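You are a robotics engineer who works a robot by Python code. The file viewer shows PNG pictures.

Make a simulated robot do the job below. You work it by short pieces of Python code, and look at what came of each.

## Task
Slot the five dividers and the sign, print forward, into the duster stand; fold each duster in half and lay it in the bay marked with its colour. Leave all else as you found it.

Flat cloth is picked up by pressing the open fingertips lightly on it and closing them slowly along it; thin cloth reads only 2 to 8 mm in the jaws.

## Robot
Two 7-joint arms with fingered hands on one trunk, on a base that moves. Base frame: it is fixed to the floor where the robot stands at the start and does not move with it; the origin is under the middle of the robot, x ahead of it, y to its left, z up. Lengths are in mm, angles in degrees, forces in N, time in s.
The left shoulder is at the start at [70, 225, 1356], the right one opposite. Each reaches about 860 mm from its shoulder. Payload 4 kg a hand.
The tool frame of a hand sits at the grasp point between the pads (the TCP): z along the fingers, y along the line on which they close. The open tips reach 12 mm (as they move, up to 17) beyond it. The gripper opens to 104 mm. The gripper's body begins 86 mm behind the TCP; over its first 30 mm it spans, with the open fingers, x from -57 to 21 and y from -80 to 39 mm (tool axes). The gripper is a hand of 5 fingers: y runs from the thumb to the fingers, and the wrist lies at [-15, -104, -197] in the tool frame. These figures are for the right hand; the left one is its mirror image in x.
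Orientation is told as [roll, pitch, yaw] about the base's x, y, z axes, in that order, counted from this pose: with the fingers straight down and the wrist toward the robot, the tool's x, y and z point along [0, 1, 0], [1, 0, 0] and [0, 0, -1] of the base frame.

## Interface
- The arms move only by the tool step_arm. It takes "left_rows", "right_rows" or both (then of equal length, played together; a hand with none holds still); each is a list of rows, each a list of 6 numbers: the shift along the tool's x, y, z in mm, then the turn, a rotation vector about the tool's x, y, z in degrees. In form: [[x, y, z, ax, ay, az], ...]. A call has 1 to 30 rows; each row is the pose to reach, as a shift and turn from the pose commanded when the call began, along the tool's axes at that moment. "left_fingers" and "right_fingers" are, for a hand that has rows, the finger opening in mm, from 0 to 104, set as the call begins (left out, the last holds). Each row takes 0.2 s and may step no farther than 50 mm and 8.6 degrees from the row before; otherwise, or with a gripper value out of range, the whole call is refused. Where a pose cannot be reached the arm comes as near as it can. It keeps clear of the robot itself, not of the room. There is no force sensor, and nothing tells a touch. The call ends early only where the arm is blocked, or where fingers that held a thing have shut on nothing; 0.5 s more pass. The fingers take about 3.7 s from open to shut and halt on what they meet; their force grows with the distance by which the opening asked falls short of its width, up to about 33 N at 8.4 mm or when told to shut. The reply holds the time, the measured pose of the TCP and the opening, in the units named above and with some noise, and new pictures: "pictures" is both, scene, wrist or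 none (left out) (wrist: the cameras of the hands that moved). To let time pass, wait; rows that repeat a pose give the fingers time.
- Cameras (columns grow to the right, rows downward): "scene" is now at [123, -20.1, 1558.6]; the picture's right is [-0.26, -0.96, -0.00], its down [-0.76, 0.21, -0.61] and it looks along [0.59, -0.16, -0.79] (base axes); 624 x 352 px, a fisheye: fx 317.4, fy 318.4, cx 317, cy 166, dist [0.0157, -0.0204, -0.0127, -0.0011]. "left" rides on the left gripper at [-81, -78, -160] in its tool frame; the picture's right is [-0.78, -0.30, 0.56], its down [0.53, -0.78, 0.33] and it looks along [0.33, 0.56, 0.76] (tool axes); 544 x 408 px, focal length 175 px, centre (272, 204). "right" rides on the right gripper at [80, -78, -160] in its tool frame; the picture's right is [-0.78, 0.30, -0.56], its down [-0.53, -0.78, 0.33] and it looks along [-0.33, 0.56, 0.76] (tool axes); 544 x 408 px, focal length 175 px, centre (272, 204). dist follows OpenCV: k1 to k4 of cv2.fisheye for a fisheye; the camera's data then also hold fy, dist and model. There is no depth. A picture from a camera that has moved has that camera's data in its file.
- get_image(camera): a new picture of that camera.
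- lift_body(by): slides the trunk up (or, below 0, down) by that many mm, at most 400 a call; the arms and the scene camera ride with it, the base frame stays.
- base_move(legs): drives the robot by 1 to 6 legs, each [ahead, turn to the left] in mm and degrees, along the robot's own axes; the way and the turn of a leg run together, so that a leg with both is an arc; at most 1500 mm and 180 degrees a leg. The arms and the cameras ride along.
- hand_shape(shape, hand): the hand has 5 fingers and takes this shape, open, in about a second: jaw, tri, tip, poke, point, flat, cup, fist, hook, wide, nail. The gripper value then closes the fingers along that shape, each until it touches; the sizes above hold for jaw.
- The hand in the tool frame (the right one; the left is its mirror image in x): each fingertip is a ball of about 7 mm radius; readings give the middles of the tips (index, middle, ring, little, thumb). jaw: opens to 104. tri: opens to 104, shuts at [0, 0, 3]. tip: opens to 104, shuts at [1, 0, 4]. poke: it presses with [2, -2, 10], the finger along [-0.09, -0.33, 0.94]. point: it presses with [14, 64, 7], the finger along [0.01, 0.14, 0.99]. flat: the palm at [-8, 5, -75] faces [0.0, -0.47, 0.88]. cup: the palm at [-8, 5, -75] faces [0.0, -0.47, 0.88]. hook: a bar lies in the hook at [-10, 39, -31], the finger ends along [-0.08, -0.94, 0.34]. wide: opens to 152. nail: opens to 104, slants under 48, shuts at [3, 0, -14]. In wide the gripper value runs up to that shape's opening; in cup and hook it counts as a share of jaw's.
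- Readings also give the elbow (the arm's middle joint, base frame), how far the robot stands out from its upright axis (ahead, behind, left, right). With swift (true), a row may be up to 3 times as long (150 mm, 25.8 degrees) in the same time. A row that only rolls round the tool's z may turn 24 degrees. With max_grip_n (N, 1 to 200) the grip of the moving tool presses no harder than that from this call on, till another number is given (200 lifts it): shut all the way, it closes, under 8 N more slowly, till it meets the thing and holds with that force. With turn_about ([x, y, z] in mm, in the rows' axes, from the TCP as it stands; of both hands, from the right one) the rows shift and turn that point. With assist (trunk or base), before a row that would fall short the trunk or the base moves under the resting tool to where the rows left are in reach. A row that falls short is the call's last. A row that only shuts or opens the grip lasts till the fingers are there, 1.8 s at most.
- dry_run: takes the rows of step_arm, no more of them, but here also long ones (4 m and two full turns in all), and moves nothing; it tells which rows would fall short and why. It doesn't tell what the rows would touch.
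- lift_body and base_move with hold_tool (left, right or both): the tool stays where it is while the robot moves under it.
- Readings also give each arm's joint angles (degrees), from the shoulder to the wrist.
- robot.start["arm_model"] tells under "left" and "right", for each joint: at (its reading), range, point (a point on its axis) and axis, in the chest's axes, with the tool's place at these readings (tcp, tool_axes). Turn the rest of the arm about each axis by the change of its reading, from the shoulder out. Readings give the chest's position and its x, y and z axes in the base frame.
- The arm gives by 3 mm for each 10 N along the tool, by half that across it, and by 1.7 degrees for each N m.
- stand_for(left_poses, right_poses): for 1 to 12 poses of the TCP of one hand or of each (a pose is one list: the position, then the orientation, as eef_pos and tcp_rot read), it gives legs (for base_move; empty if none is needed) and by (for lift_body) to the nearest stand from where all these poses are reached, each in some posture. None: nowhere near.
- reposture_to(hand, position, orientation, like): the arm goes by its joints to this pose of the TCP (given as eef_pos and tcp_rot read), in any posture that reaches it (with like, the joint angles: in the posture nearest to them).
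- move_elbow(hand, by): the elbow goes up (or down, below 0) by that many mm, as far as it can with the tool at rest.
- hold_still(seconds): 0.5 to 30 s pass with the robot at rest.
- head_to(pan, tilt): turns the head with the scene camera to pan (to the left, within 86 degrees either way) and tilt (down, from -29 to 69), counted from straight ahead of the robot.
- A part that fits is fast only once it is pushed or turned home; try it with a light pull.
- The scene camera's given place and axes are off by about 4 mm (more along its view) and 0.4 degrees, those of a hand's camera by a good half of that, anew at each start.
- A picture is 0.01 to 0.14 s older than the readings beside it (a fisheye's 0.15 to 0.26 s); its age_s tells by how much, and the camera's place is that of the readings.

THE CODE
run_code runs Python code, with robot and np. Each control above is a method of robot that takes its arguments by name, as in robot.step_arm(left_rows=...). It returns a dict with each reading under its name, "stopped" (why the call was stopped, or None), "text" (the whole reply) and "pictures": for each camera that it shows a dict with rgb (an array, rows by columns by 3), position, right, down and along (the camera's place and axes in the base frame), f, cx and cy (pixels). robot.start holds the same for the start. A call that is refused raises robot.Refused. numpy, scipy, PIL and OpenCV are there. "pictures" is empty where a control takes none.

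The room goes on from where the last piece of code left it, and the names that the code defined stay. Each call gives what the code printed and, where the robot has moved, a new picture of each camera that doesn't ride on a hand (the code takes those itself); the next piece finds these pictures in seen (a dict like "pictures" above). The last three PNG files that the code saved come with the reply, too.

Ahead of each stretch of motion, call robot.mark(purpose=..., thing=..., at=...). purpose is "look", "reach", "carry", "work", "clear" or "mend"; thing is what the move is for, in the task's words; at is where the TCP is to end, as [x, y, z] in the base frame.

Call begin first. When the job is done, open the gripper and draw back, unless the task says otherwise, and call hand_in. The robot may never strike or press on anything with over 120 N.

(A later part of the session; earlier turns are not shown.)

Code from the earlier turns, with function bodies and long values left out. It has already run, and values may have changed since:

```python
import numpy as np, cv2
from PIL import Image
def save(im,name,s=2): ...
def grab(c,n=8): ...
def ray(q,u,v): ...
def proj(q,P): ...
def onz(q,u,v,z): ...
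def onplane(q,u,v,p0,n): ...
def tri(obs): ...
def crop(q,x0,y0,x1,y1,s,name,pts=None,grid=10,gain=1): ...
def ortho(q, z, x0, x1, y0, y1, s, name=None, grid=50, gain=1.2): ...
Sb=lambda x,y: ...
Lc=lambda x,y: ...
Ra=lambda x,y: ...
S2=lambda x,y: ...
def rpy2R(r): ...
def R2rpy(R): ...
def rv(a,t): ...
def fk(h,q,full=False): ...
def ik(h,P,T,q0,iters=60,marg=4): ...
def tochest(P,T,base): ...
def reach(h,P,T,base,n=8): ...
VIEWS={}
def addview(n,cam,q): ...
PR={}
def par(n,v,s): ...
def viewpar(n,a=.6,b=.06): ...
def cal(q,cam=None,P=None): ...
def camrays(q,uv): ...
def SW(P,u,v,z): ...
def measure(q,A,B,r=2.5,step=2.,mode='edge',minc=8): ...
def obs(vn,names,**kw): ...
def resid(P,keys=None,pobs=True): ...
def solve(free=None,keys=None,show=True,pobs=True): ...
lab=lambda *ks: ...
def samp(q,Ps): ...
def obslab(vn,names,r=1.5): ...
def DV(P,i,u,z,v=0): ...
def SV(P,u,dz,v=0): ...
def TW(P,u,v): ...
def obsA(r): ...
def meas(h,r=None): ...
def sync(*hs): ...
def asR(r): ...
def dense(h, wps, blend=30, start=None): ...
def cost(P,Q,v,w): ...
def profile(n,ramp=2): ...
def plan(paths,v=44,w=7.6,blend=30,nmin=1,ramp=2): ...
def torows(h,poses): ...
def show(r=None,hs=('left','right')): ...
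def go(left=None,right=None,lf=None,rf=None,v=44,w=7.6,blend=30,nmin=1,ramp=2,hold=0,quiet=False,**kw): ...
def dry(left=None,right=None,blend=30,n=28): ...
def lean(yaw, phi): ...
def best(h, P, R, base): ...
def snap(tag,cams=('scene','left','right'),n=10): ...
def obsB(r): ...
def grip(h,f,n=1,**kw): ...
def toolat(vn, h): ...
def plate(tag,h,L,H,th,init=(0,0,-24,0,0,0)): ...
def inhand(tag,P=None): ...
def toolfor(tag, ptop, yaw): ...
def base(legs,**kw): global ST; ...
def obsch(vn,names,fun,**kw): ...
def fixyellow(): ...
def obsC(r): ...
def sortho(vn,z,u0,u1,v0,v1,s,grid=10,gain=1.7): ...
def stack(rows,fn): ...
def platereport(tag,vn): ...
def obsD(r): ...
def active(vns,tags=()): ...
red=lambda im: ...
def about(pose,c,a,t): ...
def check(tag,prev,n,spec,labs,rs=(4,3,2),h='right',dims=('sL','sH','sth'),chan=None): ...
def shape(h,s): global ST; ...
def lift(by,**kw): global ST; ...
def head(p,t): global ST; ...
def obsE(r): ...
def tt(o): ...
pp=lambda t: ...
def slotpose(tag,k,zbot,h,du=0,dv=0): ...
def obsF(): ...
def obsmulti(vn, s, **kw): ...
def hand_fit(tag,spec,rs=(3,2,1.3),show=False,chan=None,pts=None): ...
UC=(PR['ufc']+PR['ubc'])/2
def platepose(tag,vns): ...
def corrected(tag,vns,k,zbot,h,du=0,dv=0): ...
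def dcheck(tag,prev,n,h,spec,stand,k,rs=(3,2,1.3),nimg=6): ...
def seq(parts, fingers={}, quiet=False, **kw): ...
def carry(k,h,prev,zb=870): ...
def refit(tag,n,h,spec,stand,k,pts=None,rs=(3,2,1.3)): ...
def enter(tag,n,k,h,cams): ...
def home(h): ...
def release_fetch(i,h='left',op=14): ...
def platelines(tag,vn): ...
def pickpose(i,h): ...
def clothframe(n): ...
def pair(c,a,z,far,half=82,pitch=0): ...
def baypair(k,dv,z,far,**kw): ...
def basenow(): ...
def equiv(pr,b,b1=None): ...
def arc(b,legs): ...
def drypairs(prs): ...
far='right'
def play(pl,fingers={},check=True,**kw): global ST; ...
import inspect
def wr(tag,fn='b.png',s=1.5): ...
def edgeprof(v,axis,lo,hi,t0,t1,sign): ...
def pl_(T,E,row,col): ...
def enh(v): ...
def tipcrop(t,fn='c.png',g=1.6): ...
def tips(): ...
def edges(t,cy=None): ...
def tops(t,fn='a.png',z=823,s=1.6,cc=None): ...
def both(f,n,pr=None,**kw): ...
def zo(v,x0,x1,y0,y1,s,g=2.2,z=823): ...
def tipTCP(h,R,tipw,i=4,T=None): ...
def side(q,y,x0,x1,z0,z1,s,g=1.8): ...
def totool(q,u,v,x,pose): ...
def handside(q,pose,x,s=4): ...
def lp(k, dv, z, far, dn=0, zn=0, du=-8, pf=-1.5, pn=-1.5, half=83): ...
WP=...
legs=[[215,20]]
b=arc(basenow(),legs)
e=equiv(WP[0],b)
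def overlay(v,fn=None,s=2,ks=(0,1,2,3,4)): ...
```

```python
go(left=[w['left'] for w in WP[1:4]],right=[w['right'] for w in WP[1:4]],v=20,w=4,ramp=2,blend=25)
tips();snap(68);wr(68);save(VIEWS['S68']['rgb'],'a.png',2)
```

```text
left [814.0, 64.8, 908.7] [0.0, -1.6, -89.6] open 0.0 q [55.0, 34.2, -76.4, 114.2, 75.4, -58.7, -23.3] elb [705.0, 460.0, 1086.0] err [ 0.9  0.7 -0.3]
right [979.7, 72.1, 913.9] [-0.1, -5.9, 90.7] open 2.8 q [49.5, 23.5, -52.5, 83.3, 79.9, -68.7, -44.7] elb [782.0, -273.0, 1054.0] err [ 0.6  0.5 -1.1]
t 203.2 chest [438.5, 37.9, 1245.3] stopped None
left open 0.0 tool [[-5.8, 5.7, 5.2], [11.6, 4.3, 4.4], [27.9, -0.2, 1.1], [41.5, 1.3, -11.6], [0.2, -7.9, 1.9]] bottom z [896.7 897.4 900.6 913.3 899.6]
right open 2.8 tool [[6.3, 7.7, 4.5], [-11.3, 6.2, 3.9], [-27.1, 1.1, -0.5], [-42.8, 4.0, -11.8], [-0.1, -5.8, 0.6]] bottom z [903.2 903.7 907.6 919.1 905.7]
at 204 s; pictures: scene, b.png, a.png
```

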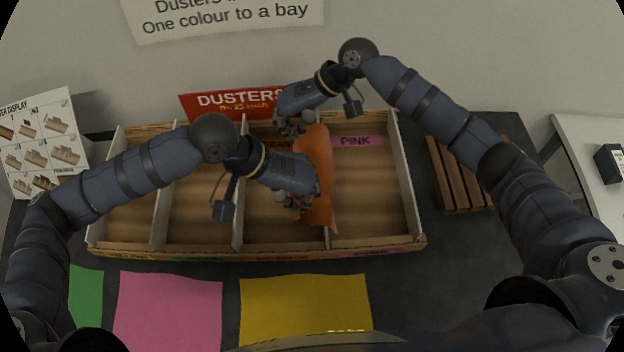

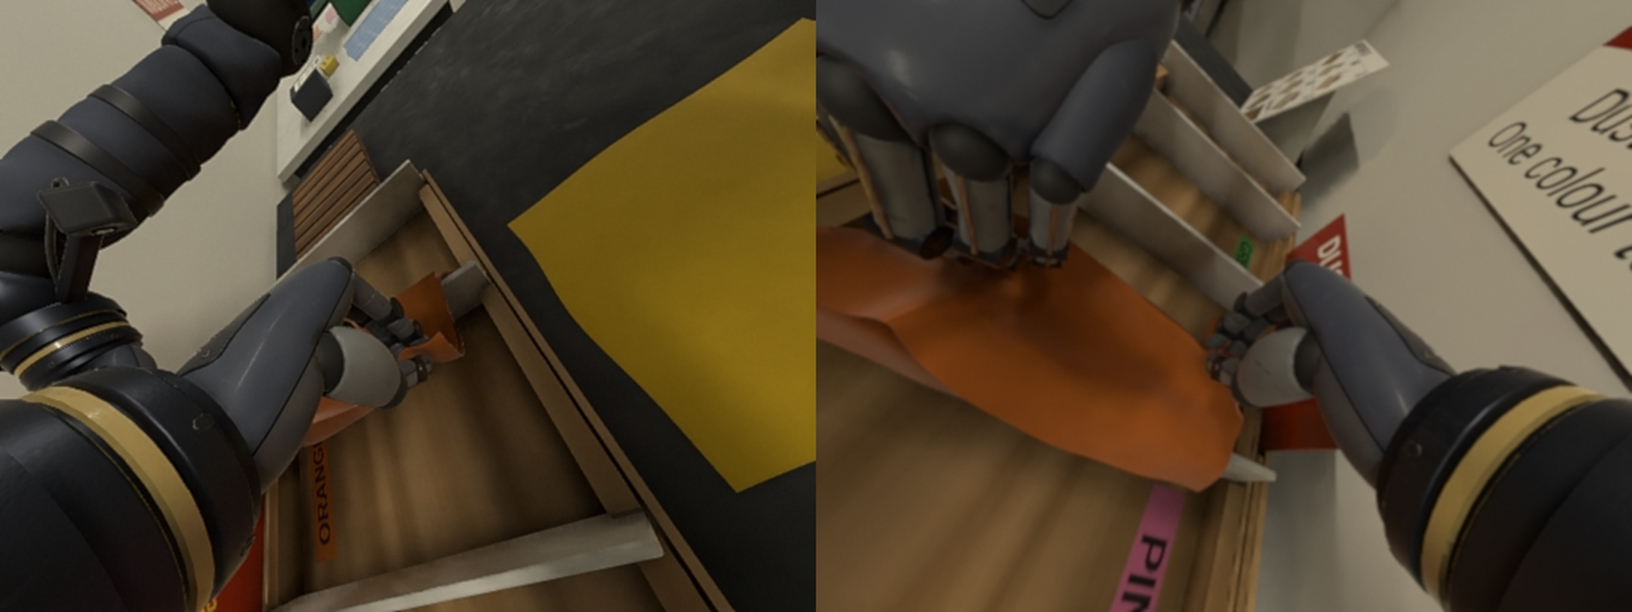

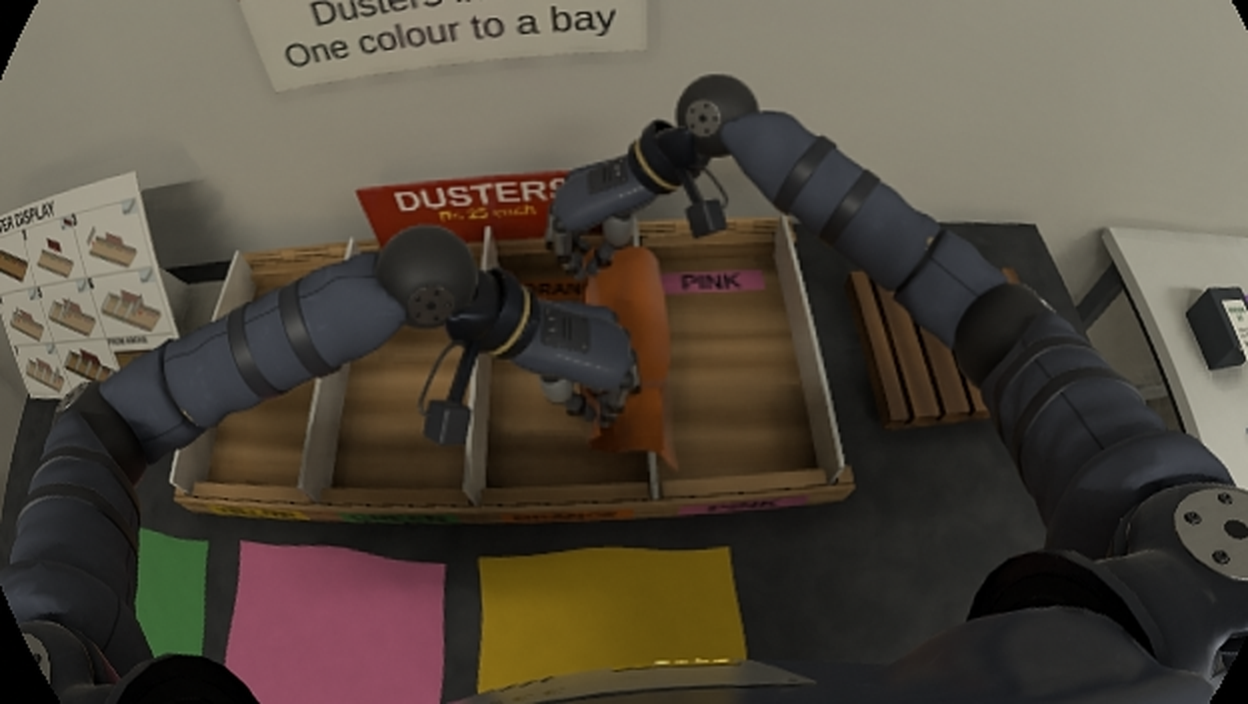

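```python
go(left=[w['left'] for w in WP[4:]],right=[w['right'] for w in WP[4:]],v=14,w=4,ramp=2,blend=20)
tips();snap(69);wr(69)
def bayview(t,k,fn='a.png',z=835,s=2,cams='SLR'):
    y=SW(PR,UC,(k-1.5)*PR['pitch'],0)[1]
    Image.fromarray(np.hstack([ortho(cal(VIEWS[v+str(t)]),z,730,1080,y-120,y+120,s,gain=1.6) for v in cams])).save(fn)
bayview(69,1);crop(VIEWS['S69'],200,80,400,270,5,'c.png',gain=1.5)
```

```text
left [813.3, 129.5, 849.3] [0.0, -1.6, -89.6] open 0.0 q [48.6, 43.2, -76.9, 110.7, 79.6, -52.7, -38.3] elb [659.0, 498.0, 1081.0] err [0.7 0.4 0.3]
right [979.1, 146.0, 848.8] [0.2, -13.9, 90.4] open 2.8 q [44.1, 12.8, -52.3, 69.2, 80.8, -58.2, -56.3] elb [769.0, -215.0, 1020.0] err [ 0.7  0.4 -0.2]
t 206.1 chest [438.2, 38.0, 1245.3] stopped None
left open 0.0 tool [[-5.8, 5.7, 5.2], [11.6, 4.3, 4.4], [27.9, -0.2, 1.1], [41.5, 1.3, -11.6], [0.2, -7.9, 1.9]] bottom z [837.3 838.  841.2 853.9 840.2]
right open 2.8 tool [[6.3, 7.7, 4.5], [-11.3, 6.2, 3.9], [-27.1, 1.1, -0.5], [-42.8, 4.0, -11.8], [-0.1, -5.8, 0.6]] bottom z [839.3 839.5 842.5 854.1 839.8]
at 206 s; pictures: scene, b.png, a.png, c.png
```

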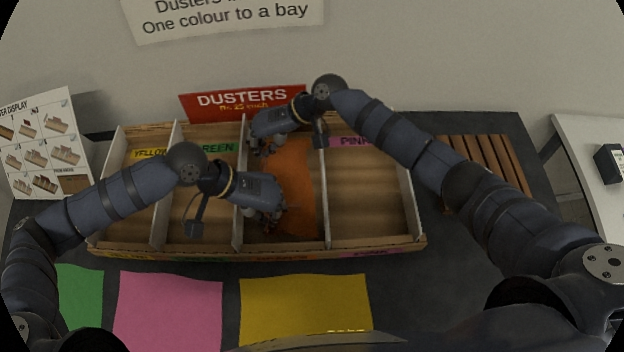

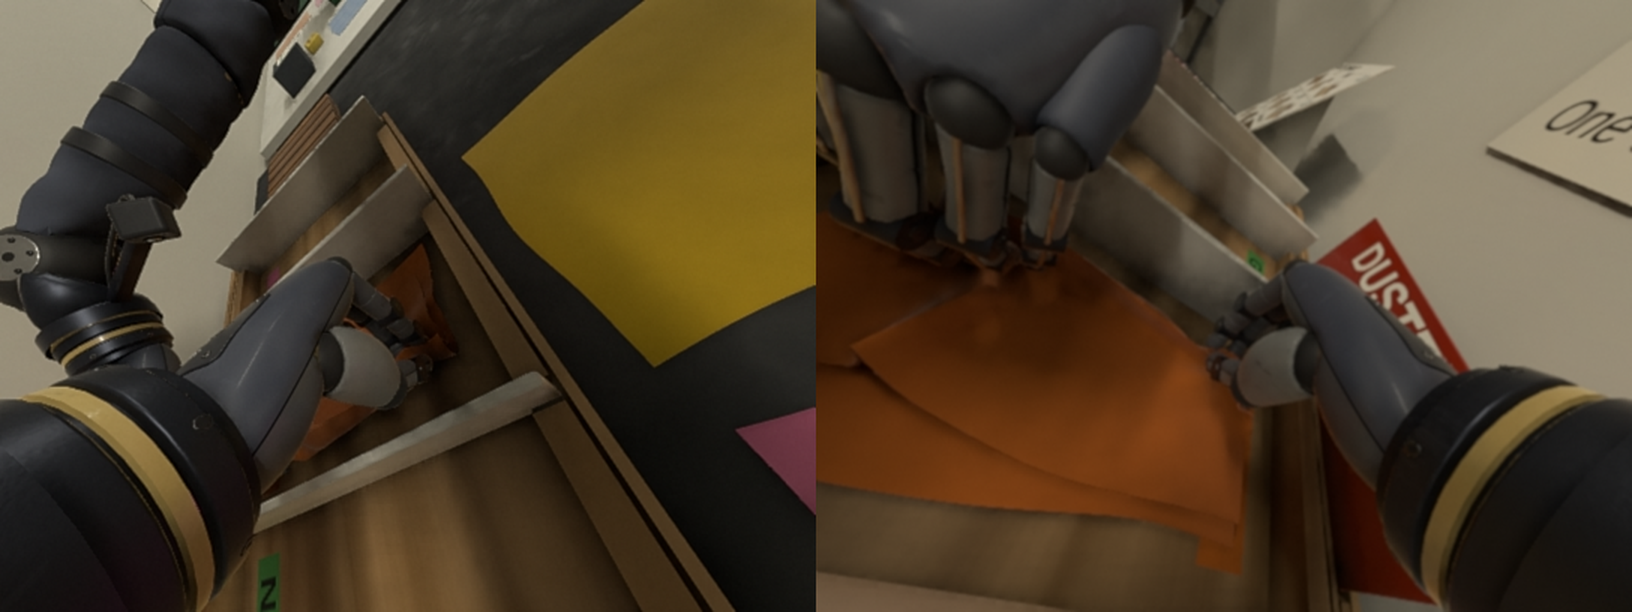

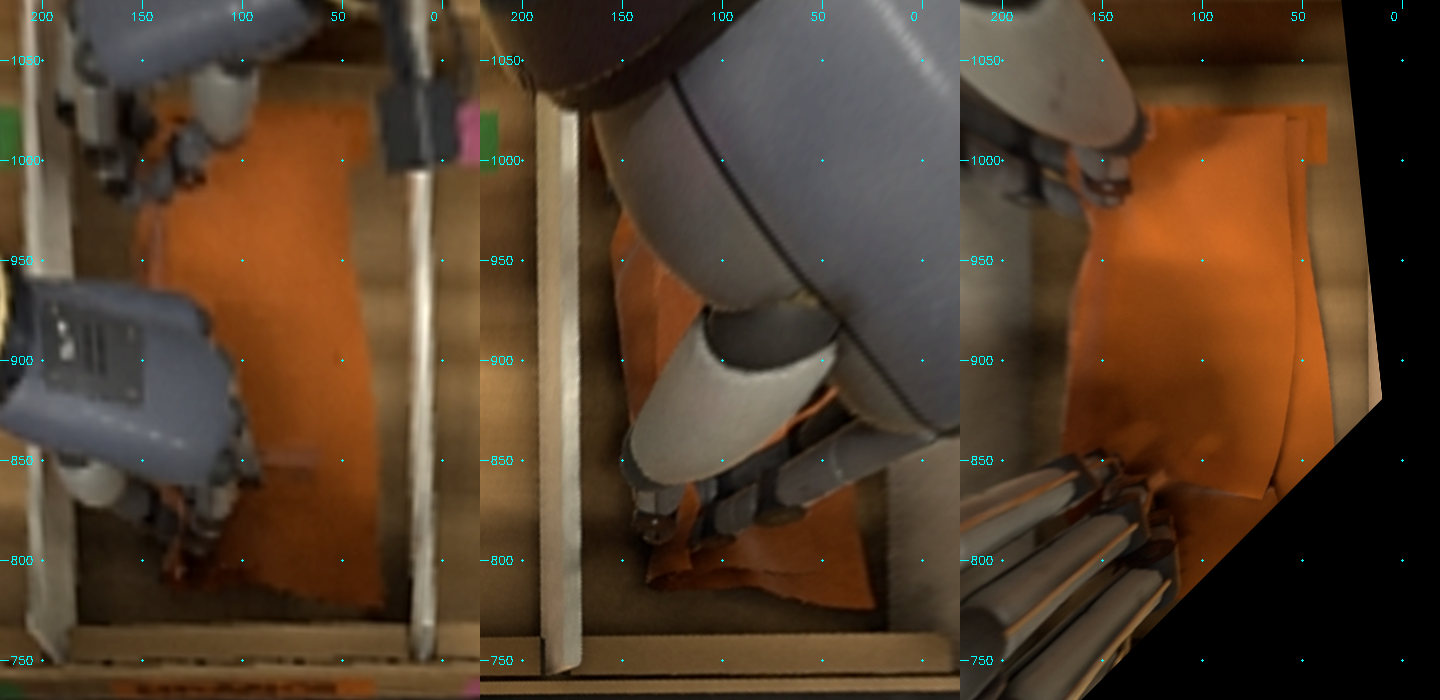

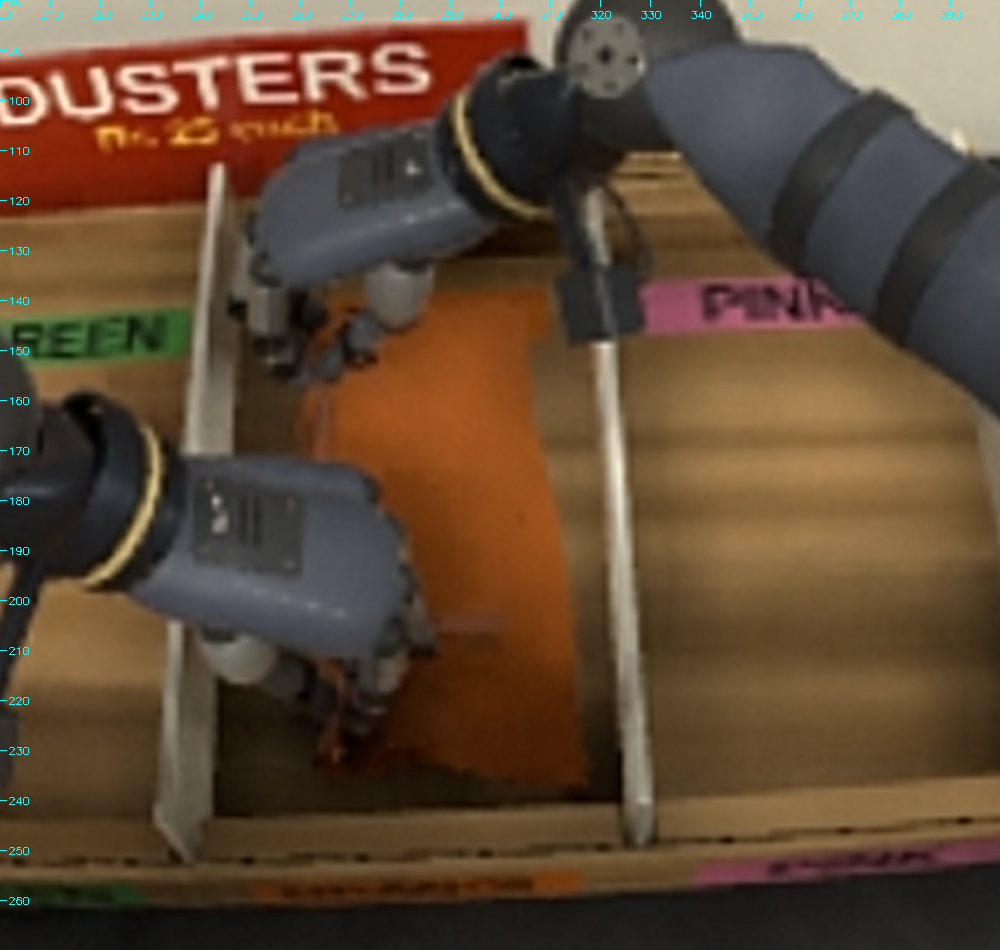

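```python
w1=lp(1,44,850,far,dn=-8,pf=-14,pn=8);w2=lp(1,42,885,far,dn=-4,pf=-14,pn=8);w3=lp(1,25,965,far,dn=0,pf=-6,pn=0)
robot.mark(purpose='clear',thing='orange duster',at=w3['right'][0].round(0).tolist())
go(left=[w1['left']],right=[w1['right']],lf=20,rf=20,v=4,w=3,nmin=4,ramp=1,quiet=True);tips();snap(70)
go(left=[w2['left'],w3['left']],right=[w2['right'],w3['right']],v=22,w=4,ramp=2)
snap(71);wr(71);bayview(71,1);tipcrop(70)
```

```text
left open 21.2 tool [[-6.0, 17.2, 3.9], [11.0, 16.8, 3.8], [28.2, 18.8, 0.0], [42.2, 18.4, -11.8], [-0.3, -18.3, 2.7]] bottom z [836.2 836.4 839.9 851.7 842.2]
right open 19.9 tool [[5.3, 16.9, 4.5], [-10.8, 15.9, 3.7], [-27.7, 17.2, 0.5], [-42.5, 18.9, -12.1], [-0.4, -18.5, 3.4]] bottom z [842.8 843.3 846.7 859.3 835.3]
left [813.3, 125.3, 965.2] [0.1, -0.2, -89.5] open 21.2 q [60.0, 44.1, -71.2, 120.6, 85.6, -64.0, -25.9] elb [685.0, 504.0, 1125.0] err [0.7 0.2 0.2]
right [979.1, 126.5, 965.1] [0.0, -5.9, 90.6] open 20.5 q [56.1, 17.0, -54.1, 82.1, 78.0, -71.0, -36.6] elb [808.0, -234.0, 1076.0] err [ 0.5 -0.1  0.1]
t 209.6 chest [438.5, 38.1, 1244.8] stopped None
at 210 s; pictures: scene, b.png, a.png, c.png
```

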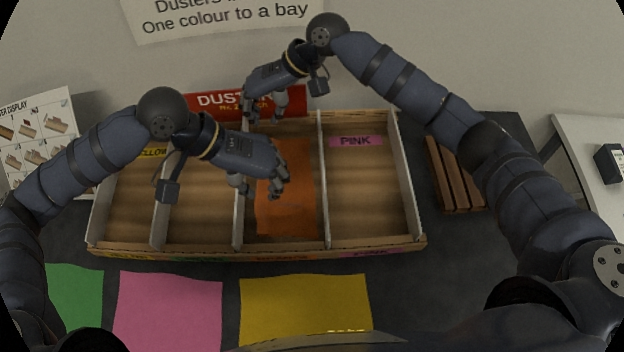

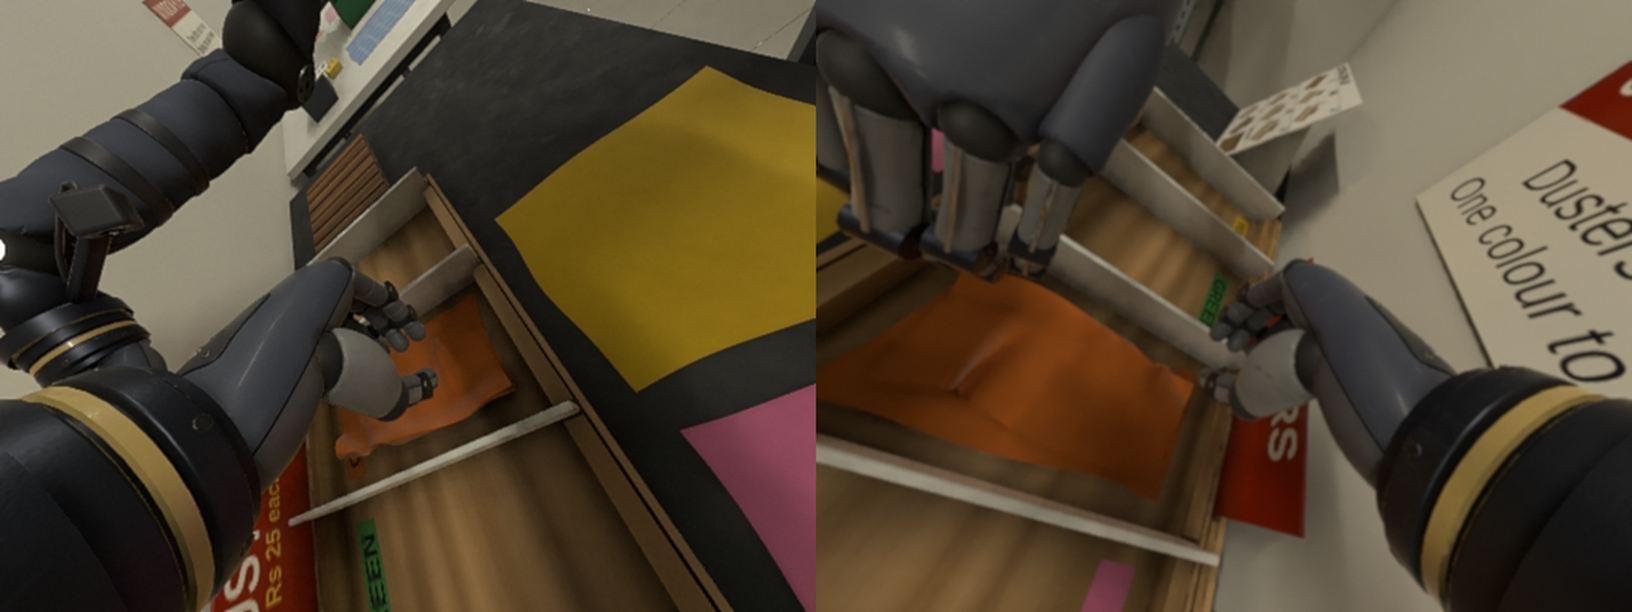

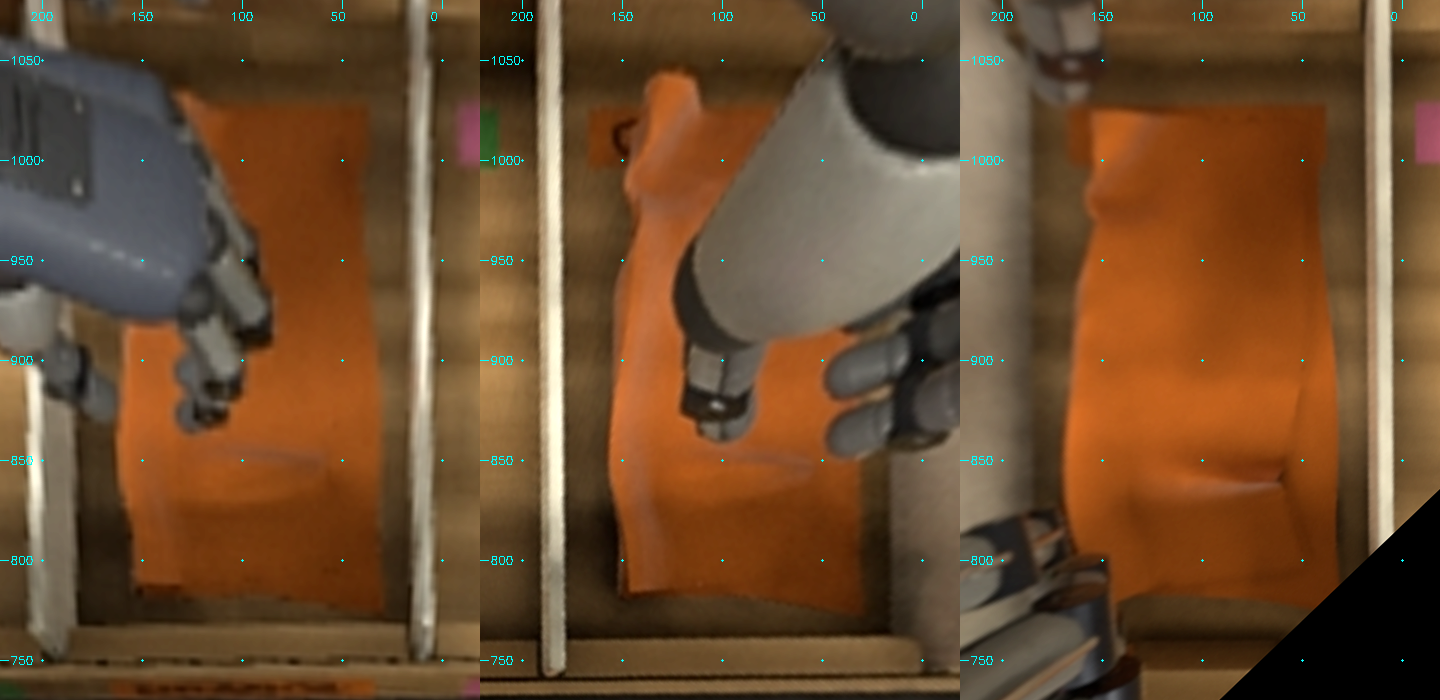

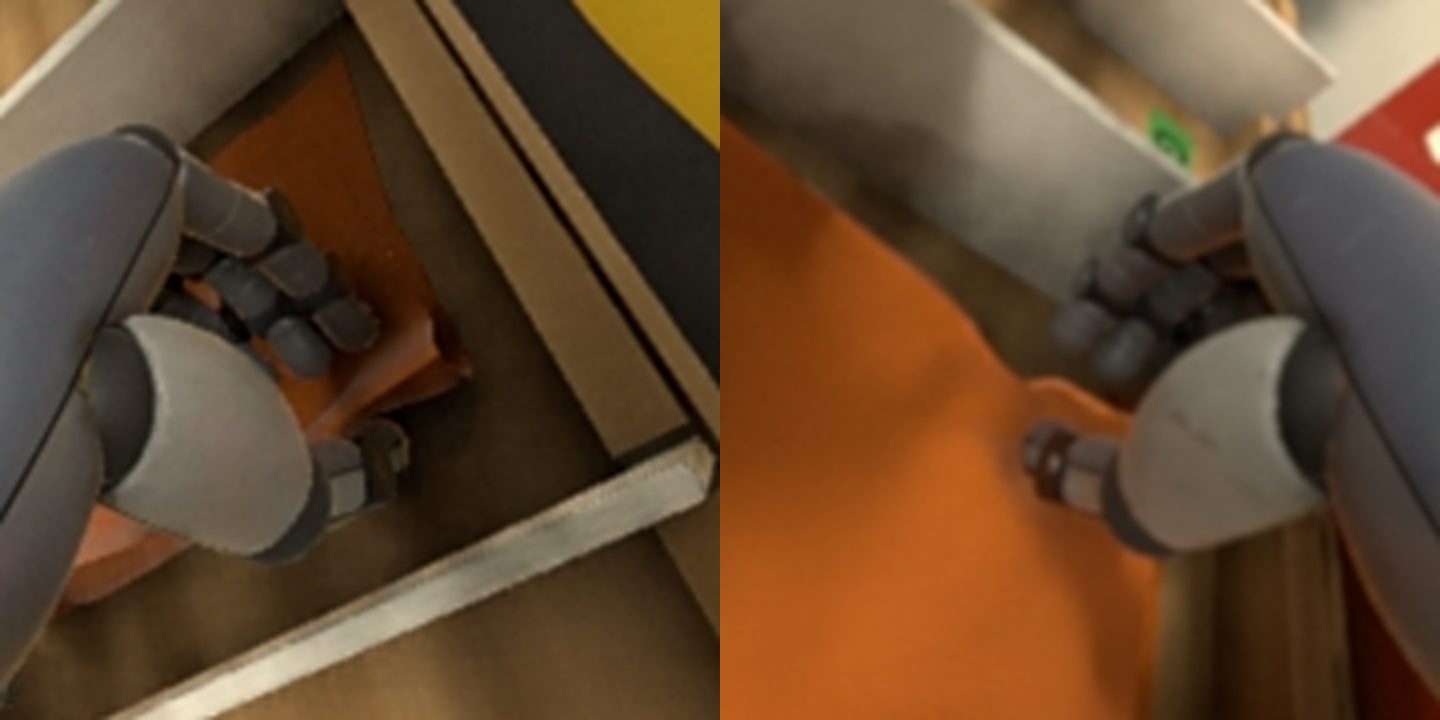

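```python
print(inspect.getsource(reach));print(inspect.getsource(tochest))
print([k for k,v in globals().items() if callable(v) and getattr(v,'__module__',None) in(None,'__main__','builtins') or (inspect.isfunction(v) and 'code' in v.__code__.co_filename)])
print(robot.start['arm_model']['left'])
print(basenow())
```

```text
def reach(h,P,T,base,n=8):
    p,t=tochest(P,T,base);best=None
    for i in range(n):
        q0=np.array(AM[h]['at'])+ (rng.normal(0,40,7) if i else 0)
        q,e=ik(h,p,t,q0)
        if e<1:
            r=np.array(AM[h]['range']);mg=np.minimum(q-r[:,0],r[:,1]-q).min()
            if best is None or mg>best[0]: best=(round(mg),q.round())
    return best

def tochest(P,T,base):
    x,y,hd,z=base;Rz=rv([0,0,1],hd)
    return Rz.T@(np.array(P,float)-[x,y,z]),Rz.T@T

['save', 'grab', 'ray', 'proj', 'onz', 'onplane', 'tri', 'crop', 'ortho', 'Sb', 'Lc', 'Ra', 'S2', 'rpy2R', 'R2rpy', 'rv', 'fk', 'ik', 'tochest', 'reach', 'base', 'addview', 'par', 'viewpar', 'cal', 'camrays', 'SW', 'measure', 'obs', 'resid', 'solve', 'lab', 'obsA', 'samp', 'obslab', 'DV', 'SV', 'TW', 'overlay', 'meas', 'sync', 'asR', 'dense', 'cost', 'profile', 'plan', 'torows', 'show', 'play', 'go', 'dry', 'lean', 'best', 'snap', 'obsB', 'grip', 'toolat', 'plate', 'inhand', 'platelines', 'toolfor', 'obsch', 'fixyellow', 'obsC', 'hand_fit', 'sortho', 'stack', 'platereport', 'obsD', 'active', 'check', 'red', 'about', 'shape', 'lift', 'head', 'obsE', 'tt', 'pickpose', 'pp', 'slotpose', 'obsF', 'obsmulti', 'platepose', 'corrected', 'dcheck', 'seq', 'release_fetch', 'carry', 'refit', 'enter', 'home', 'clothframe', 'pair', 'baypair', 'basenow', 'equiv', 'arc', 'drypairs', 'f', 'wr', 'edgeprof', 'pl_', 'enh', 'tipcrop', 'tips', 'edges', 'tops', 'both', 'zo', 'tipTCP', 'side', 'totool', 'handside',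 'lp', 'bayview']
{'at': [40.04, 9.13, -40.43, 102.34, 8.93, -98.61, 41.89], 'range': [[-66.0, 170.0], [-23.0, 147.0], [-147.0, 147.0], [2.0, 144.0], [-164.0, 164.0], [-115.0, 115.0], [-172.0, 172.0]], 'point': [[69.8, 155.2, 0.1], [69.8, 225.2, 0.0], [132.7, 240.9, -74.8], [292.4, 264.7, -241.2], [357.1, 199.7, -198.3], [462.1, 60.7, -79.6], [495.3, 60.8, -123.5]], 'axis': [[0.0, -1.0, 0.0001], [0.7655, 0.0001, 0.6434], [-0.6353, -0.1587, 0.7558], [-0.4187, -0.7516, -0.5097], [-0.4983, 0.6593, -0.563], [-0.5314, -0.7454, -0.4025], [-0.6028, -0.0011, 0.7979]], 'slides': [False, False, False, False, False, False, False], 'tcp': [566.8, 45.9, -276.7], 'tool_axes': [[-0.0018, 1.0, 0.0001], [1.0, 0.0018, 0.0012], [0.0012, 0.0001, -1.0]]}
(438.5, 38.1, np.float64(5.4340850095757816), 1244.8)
at 210 s; pictures: none, as the robot has not moved
```

```python
import time
def okat(prs,b):
    e=[equiv(w,b) for w in prs]
    try: t=robot.dry_run(**{h+'_rows':torows(h,[p[h] for p in e]) for h in('left','right')})['text']
    except robot.Refused as x: return None
    return 'every row is in reach' in t
def layWP(k,far,s=1,dvf=38,lean=10):
    # s=+1: lay toward +y. lean each hand away from the divider ahead
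    def pit(h,x): return -1.5+x*s*(1 if h=='left' else -1)
    near='left' if far=='right' else 'right';out=[]
    for dv,z,x in((-125,1035,0),(-125,975,0),(-87,952,0),(-30,912,.3),(8,862,.75),(dvf,849,1)):
        out.append(lp(k,s*dv,z,far,du=0,pf=pit(far,x*lean),pn=pit(near,x*lean),half=82))
    return out
def pickWP(name,far):
    cc,aa=clothframe(name);return [pair(cc,aa,z,far,pitch=-1.3) for z in(950,832,1035)]
t0=time.time();Z=basenow()[3]
W=layWP(3,'right')
for th in(0,10,20,30):
    x=440 if th<=15 else 425 if th<=20 else 405
    print(th,x,[(y,okat(W,(x,y,th,Z))) for y in(200,240,280,320,360)])
print(time.time()-t0)
W=pickWP('yellow','right')
for th in(-20,0,20,40):
    for x in(200,240,280):
        print(th,x,[(y,okat(W,(x,y,th,Z))) for y in(0,80,160,240)])
print(time.time()-t0)
```

```text
0 440 [(200, False), (240, False), (280, True), (320, True), (360, True)]
10 440 [(200, True), (240, True), (280, True), (320, True), (360, True)]
20 425 [(200, True), (240, True), (280, True), (320, True), (360, True)]
30 405 [(200, True), (240, True), (280, True), (320, True), (360, True)]
7.047374725341797
-20 200 [(0, False), (80, False), (160, True), (240, True)]
-20 240 [(0, False), (80, False), (160, False), (240, True)]
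-20 280 [(0, False), (80, False), (160, False), (240, True)]
0 200 [(0, True), (80, True), (160, True), (240, True)]
0 240 [(0, False), (80, True), (160, True), (240, True)]
0 280 [(0, False), (80, False), (160, True), (240, True)]
20 200 [(0, True), (80, True), (160, True), (240, True)]
20 240 [(0, True), (80, True), (160, True), (240, True)]
20 280 [(0, True), (80, True), (160, True), (240, True)]
40 200 [(0, True), (80, True), (160, True), (240, False)]
40 240 [(0, True), (80, False), (160, True), (240, False)]
40 280 [(0, False), (80, False), (160, False), (240, False)]
45.264599323272705
at 210 s; pictures: scene
```

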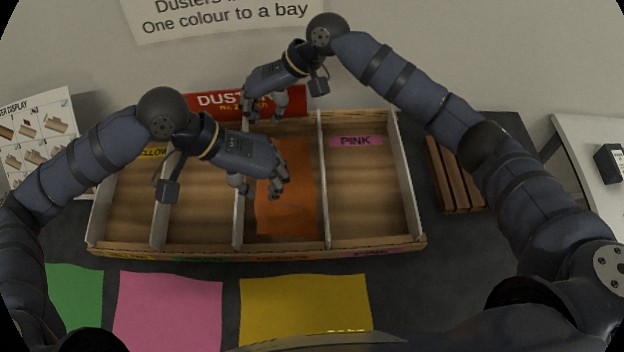

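```python
from scipy.optimize import least_squares
def solvelegs(b0,b1,x0s=((-120,-30,-120,50),(120,30,120,-30),(-120,30,-120,-30),(120,-30,120,30))):
    best_=None
    for x0 in x0s:
        def f(x):
            e=arc(b0,[x[:2],x[2:]]);return [e[0]-b1[0],e[1]-b1[1],(e[2]-b1[2])*5,.02*(x[0]-x[2])]
        r=least_squares(f,x0);cst=r.cost*100+abs(r.x[0])+abs(r.x[2])+3*(abs(r.x[1])+abs(r.x[3]))
        if best_ is None or cst<best_[0]:best_=(cst,r.x)
    x=best_[1].round(1);return [x[:2].tolist(),x[2:].tolist()]
def colmargin(b0,legs):
    m=1e9;b=b0
    for d,t in legs:
        for s in np.linspace(0,1,11):
            e=arc(b,[[d*s,t*s]]);m=min(m,np.interp(abs(e[2]),[0,15,30,45,60,90],[455,450,415,385,355,300])-e[0])
        b=arc(b,[[d,t]])
    return round(m)
Z=basenow()[3];W=layWP(3,'right')
for th in(25,30,35):print(th,[(y,okat(W,(410 if th<30 else 400,y,th,Z))) for y in(120,150,180)])
for B1,B2 in(((210,60,35,Z),(420,205,20,Z)),((200,30,35,Z),(415,190,25,Z)),((215,100,25,Z),(425,210,20,Z))):
    l1=solvelegs(basenow(),B1);l2=solvelegs(B1,B2);print(B1,okat(pickWP('yellow','right'),B1),l1,colmargin(basenow(),l1),l2,colmargin(B1,l2))
Image.fromarray(np.hstack([ortho(cal(VIEWS[v]),823,410,740,-100,230,1.6,gain=1.5) for v in('S66','R66','S43')])).save('a.png')
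def sides(v,xs,cy,z=823):
    o=[]
    for x in xs:
        e=[edgeprof(v,1,cy+s*125-16,cy+s*125+16,x-4,x+4,1)[1].mean() for s in(1,-1)];o.append((x,round(e[0],1),round(e[1],1),round((e[0]+e[1])/2,1)))
    return o
for v in('S66','R66','S43'):print(v,sides(v,(460,490,572,654,685),65))
```

```text
25 [(120, True), (150, True), (180, True)]
30 [(120, True), (150, True), (180, True)]
35 [(120, True), (150, True), (180, True)]
(210, 60, 35, 1244.8) True [[-120.0, -36.3], [-120.0, 65.9]] 15 [[128.3, 6.7], [128.3, -21.7]] 18
(200, 30, 35, 1244.8) True [[-122.7, -21.6], [-122.7, 51.1]] 15 [[134.5, 8.3], [134.5, -18.3]] 12
(215, 100, 25, 1244.8) True [[-122.3, -51.5], [-122.3, 71.0]] 15 [[118.7, 7.8], [118.7, -12.8]] 13
S66 [(460, np.float32(189.8), np.float32(-58.1), np.float32(65.8)), (490, np.float32(188.6), np.float32(-58.3), np.float32(65.2)), (572, np.float32(188.6), np.float32(-65.3), np.float32(61.6)), (654, np.float32(185.8), np.float32(-61.3), np.float32(62.3)), (685, np.float32(188.9), np.float32(-59.4), np.float32(64.8))]
R66 [(460, np.float32(191.8), np.float32(-61.2), np.float32(65.3)), (490, np.float32(190.6), np.float32(-59.1), np.float32(65.8)), (572, np.float32(190.5), np.float32(-66.0), np.float32(62.3)), (654, np.float32(188.2), np.float32(-61.6), np.float32(63.3)), (685, np.float32(191.7), np.float32(-59.8), np.float32(65.9))]
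S43 [(460, np.float32(189.7), np.float32(-58.1), np.float32(65.8)), (490, np.float32(188.6), np.float32(-58.2), np.float32(65.2)), (572, np.float32(188.3), np.float32(-65.4), np.float32(61.4)), (654, np.float32(185.9), np.float32(-61.3), np.float32(62.3)), (685, np.float32(188.9), np.float32(-59.8), np.float32(64.6))]
at 210 s; pictures: scene, a.png
```

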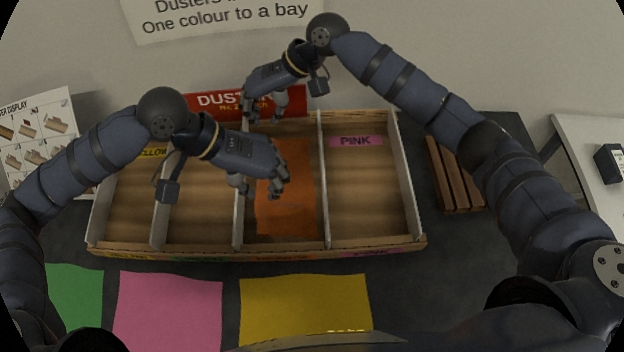

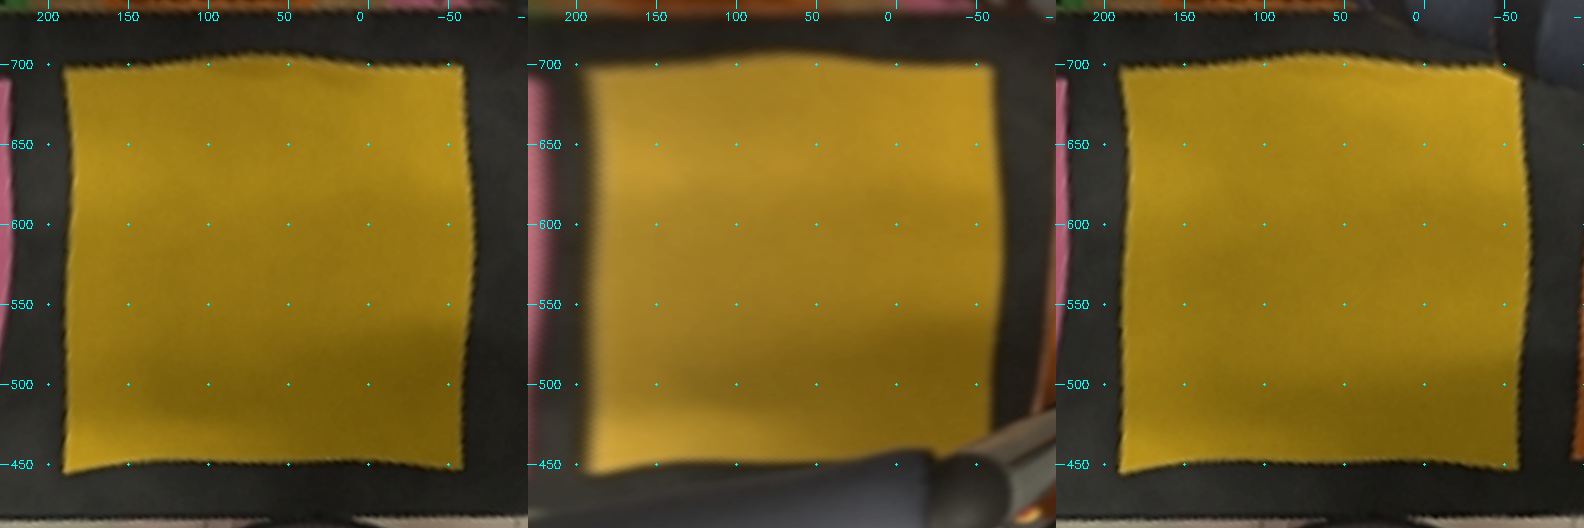

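```python
def pinchpair(c,a,z,far,bias=3,pitch=-1.2):
    o=pair(c,a,z,far,pitch=pitch)
    return {h:(p+R[:,1]*[bias,bias,0],R) for h,(p,R) in o.items()}   # a little toward the fingers' side
c=np.array([575.,64.3]);a=-0.3;far='right'
p0=pinchpair(c,a,925,far);p1=pinchpair(c,a,840,far);p3=pinchpair(c,a,832.2,far)
robot.mark(purpose='reach',thing='yellow duster',at=p3['right'][0].round(0).tolist())
base([[-122.7,-21.6],[-122.7,51.1]])
seq([({h:[p0[h],p1[h]] for h in p1},dict(v=36,w=6,ramp=2,blend=50)),({h:[p3[h]] for h in p1},dict(v=4,ramp=1))],fingers={'left':56,'right':56})
tips();snap(72);tops(72);wr(72)
```

```text
base [202.7, 28.0, 35.6] None
left [480.9, 293.3, 964.6] [0.1, -0.1, -59.2] open 21.2 q [60.0, 44.1, -71.2, 120.7, 85.5, -64.0, -25.9] elb [178.0, 556.0, 1125.0] err [0. 0. 0.]
right [623.0, 378.1, 964.4] [0.1, -6.0, 120.9] open 20.5 q [56.0, 16.9, -54.1, 82.2, 78.0, -71.0, -36.5] elb [657.0, -19.0, 1076.0] err [0. 0. 0.]
t 213.6 chest [201.7, 28.7, 1244.8] stopped None
left [492.8, 61.8, 833.0] [0.0, -1.2, -90.5] open 55.0 q [51.0, 7.0, -90.6, 98.7, 74.8, -59.9, -40.9] elb [322.0, 419.0, 1037.0] err [-0.2  0.1  0.8]
right [656.2, 67.4, 833.3] [0.0, -1.2, 90.0] open 55.4 q [12.3, 67.8, -43.8, 118.3, 66.1, -38.8, -16.6] elb [600.0, -331.0, 1114.0] err [-0.8  0.5  1.1]
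t 217.0 chest [200.7, 28.9, 1244.9] stopped None
left open 55.0 tool [[-5.9, 34.8, 4.2], [11.0, 34.8, 3.9], [27.3, 36.5, -0.1], [42.4, 36.7, -12.2], [0.0, -36.4, 3.1]] bottom z [822.5 822.8 826.9 839.  822.1]
right open 55.4 tool [[6.5, 34.8, 3.6], [-10.5, 34.9, 4.1], [-28.2, 34.4, -0.8], [-41.8, 37.1, -12.0], [0.2, -36.2, 3.0]] bottom z [823.4 822.9 827.8 839.1 822.5]
at 217 s; pictures: scene, a.png, b.png
```

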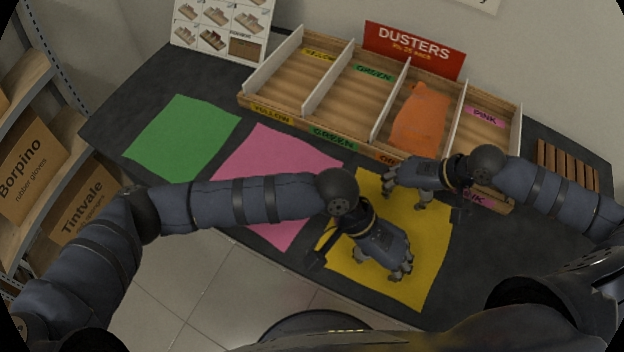

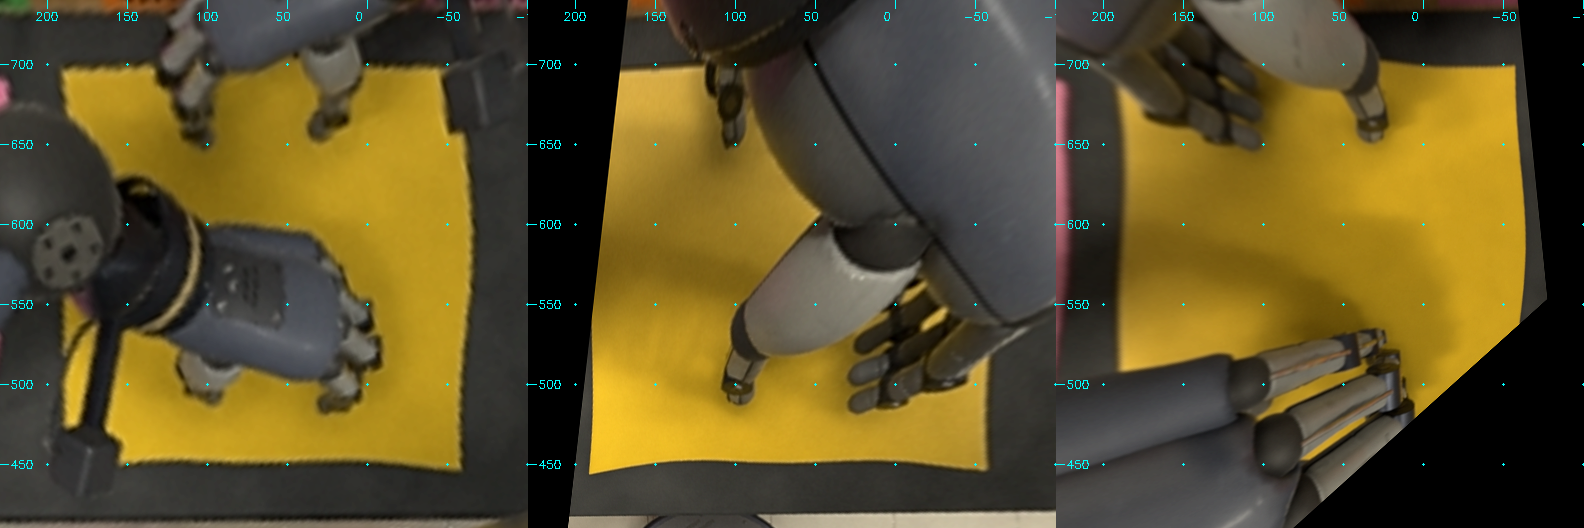

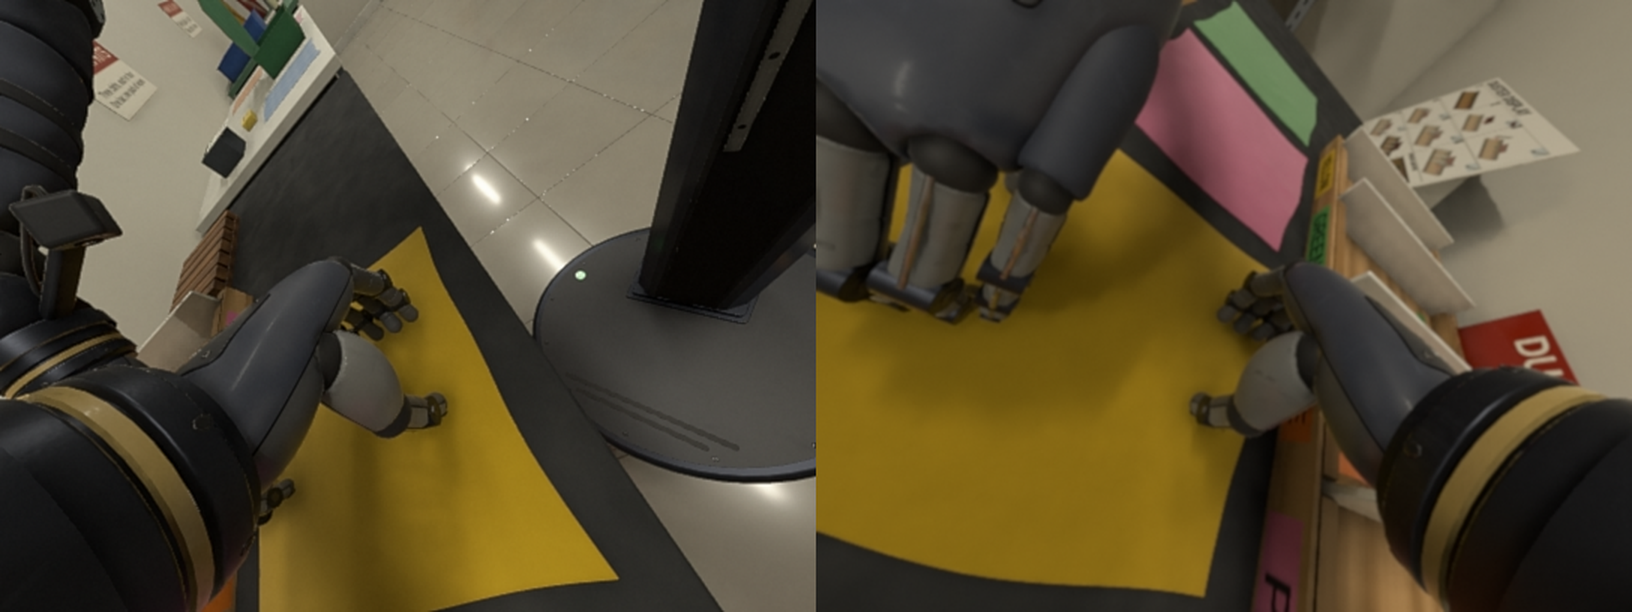

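```python
both(26,5,p3,max_grip_n=6);show();tips()
snap(73);tops(73);tipcrop(73)
```

```text
left [492.7, 62.1, 832.8] [0.0, -1.3, -90.4] open 27.8 q [51.0, 7.0, -90.6, 98.7, 74.8, -59.9, -41.0] elb [322.0, 419.0, 1037.0] err [-0.3  0.4  0.6]
right [656.1, 67.7, 833.7] [0.0, -1.2, 90.0] open 22.9 q [12.4, 67.9, -43.8, 118.4, 66.1, -38.8, -16.5] elb [600.0, -331.0, 1114.0] err [-0.9  0.8  1.5]
t 219.1 chest [200.5, 29.1, 1244.9] stopped None
left open 27.8 tool [[-5.9, 19.6, 3.9], [11.1, 19.4, 3.8], [28.2, 20.3, 1.0], [43.4, 22.4, -12.1], [0.4, -20.6, 3.5]] bottom z [822.3 822.4 825.3 838.4 821.8]
right open 22.9 tool [[6.2, 20.1, 4.4], [-10.8, 19.6, 3.8], [-27.4, 20.9, -0.4], [-43.2, 23.4, -12.3], [-0.4, -19.5, 3.0]] bottom z [822.7 823.3 827.5 839.5 823.3]
at 219 s; pictures: scene, a.png, c.png
```

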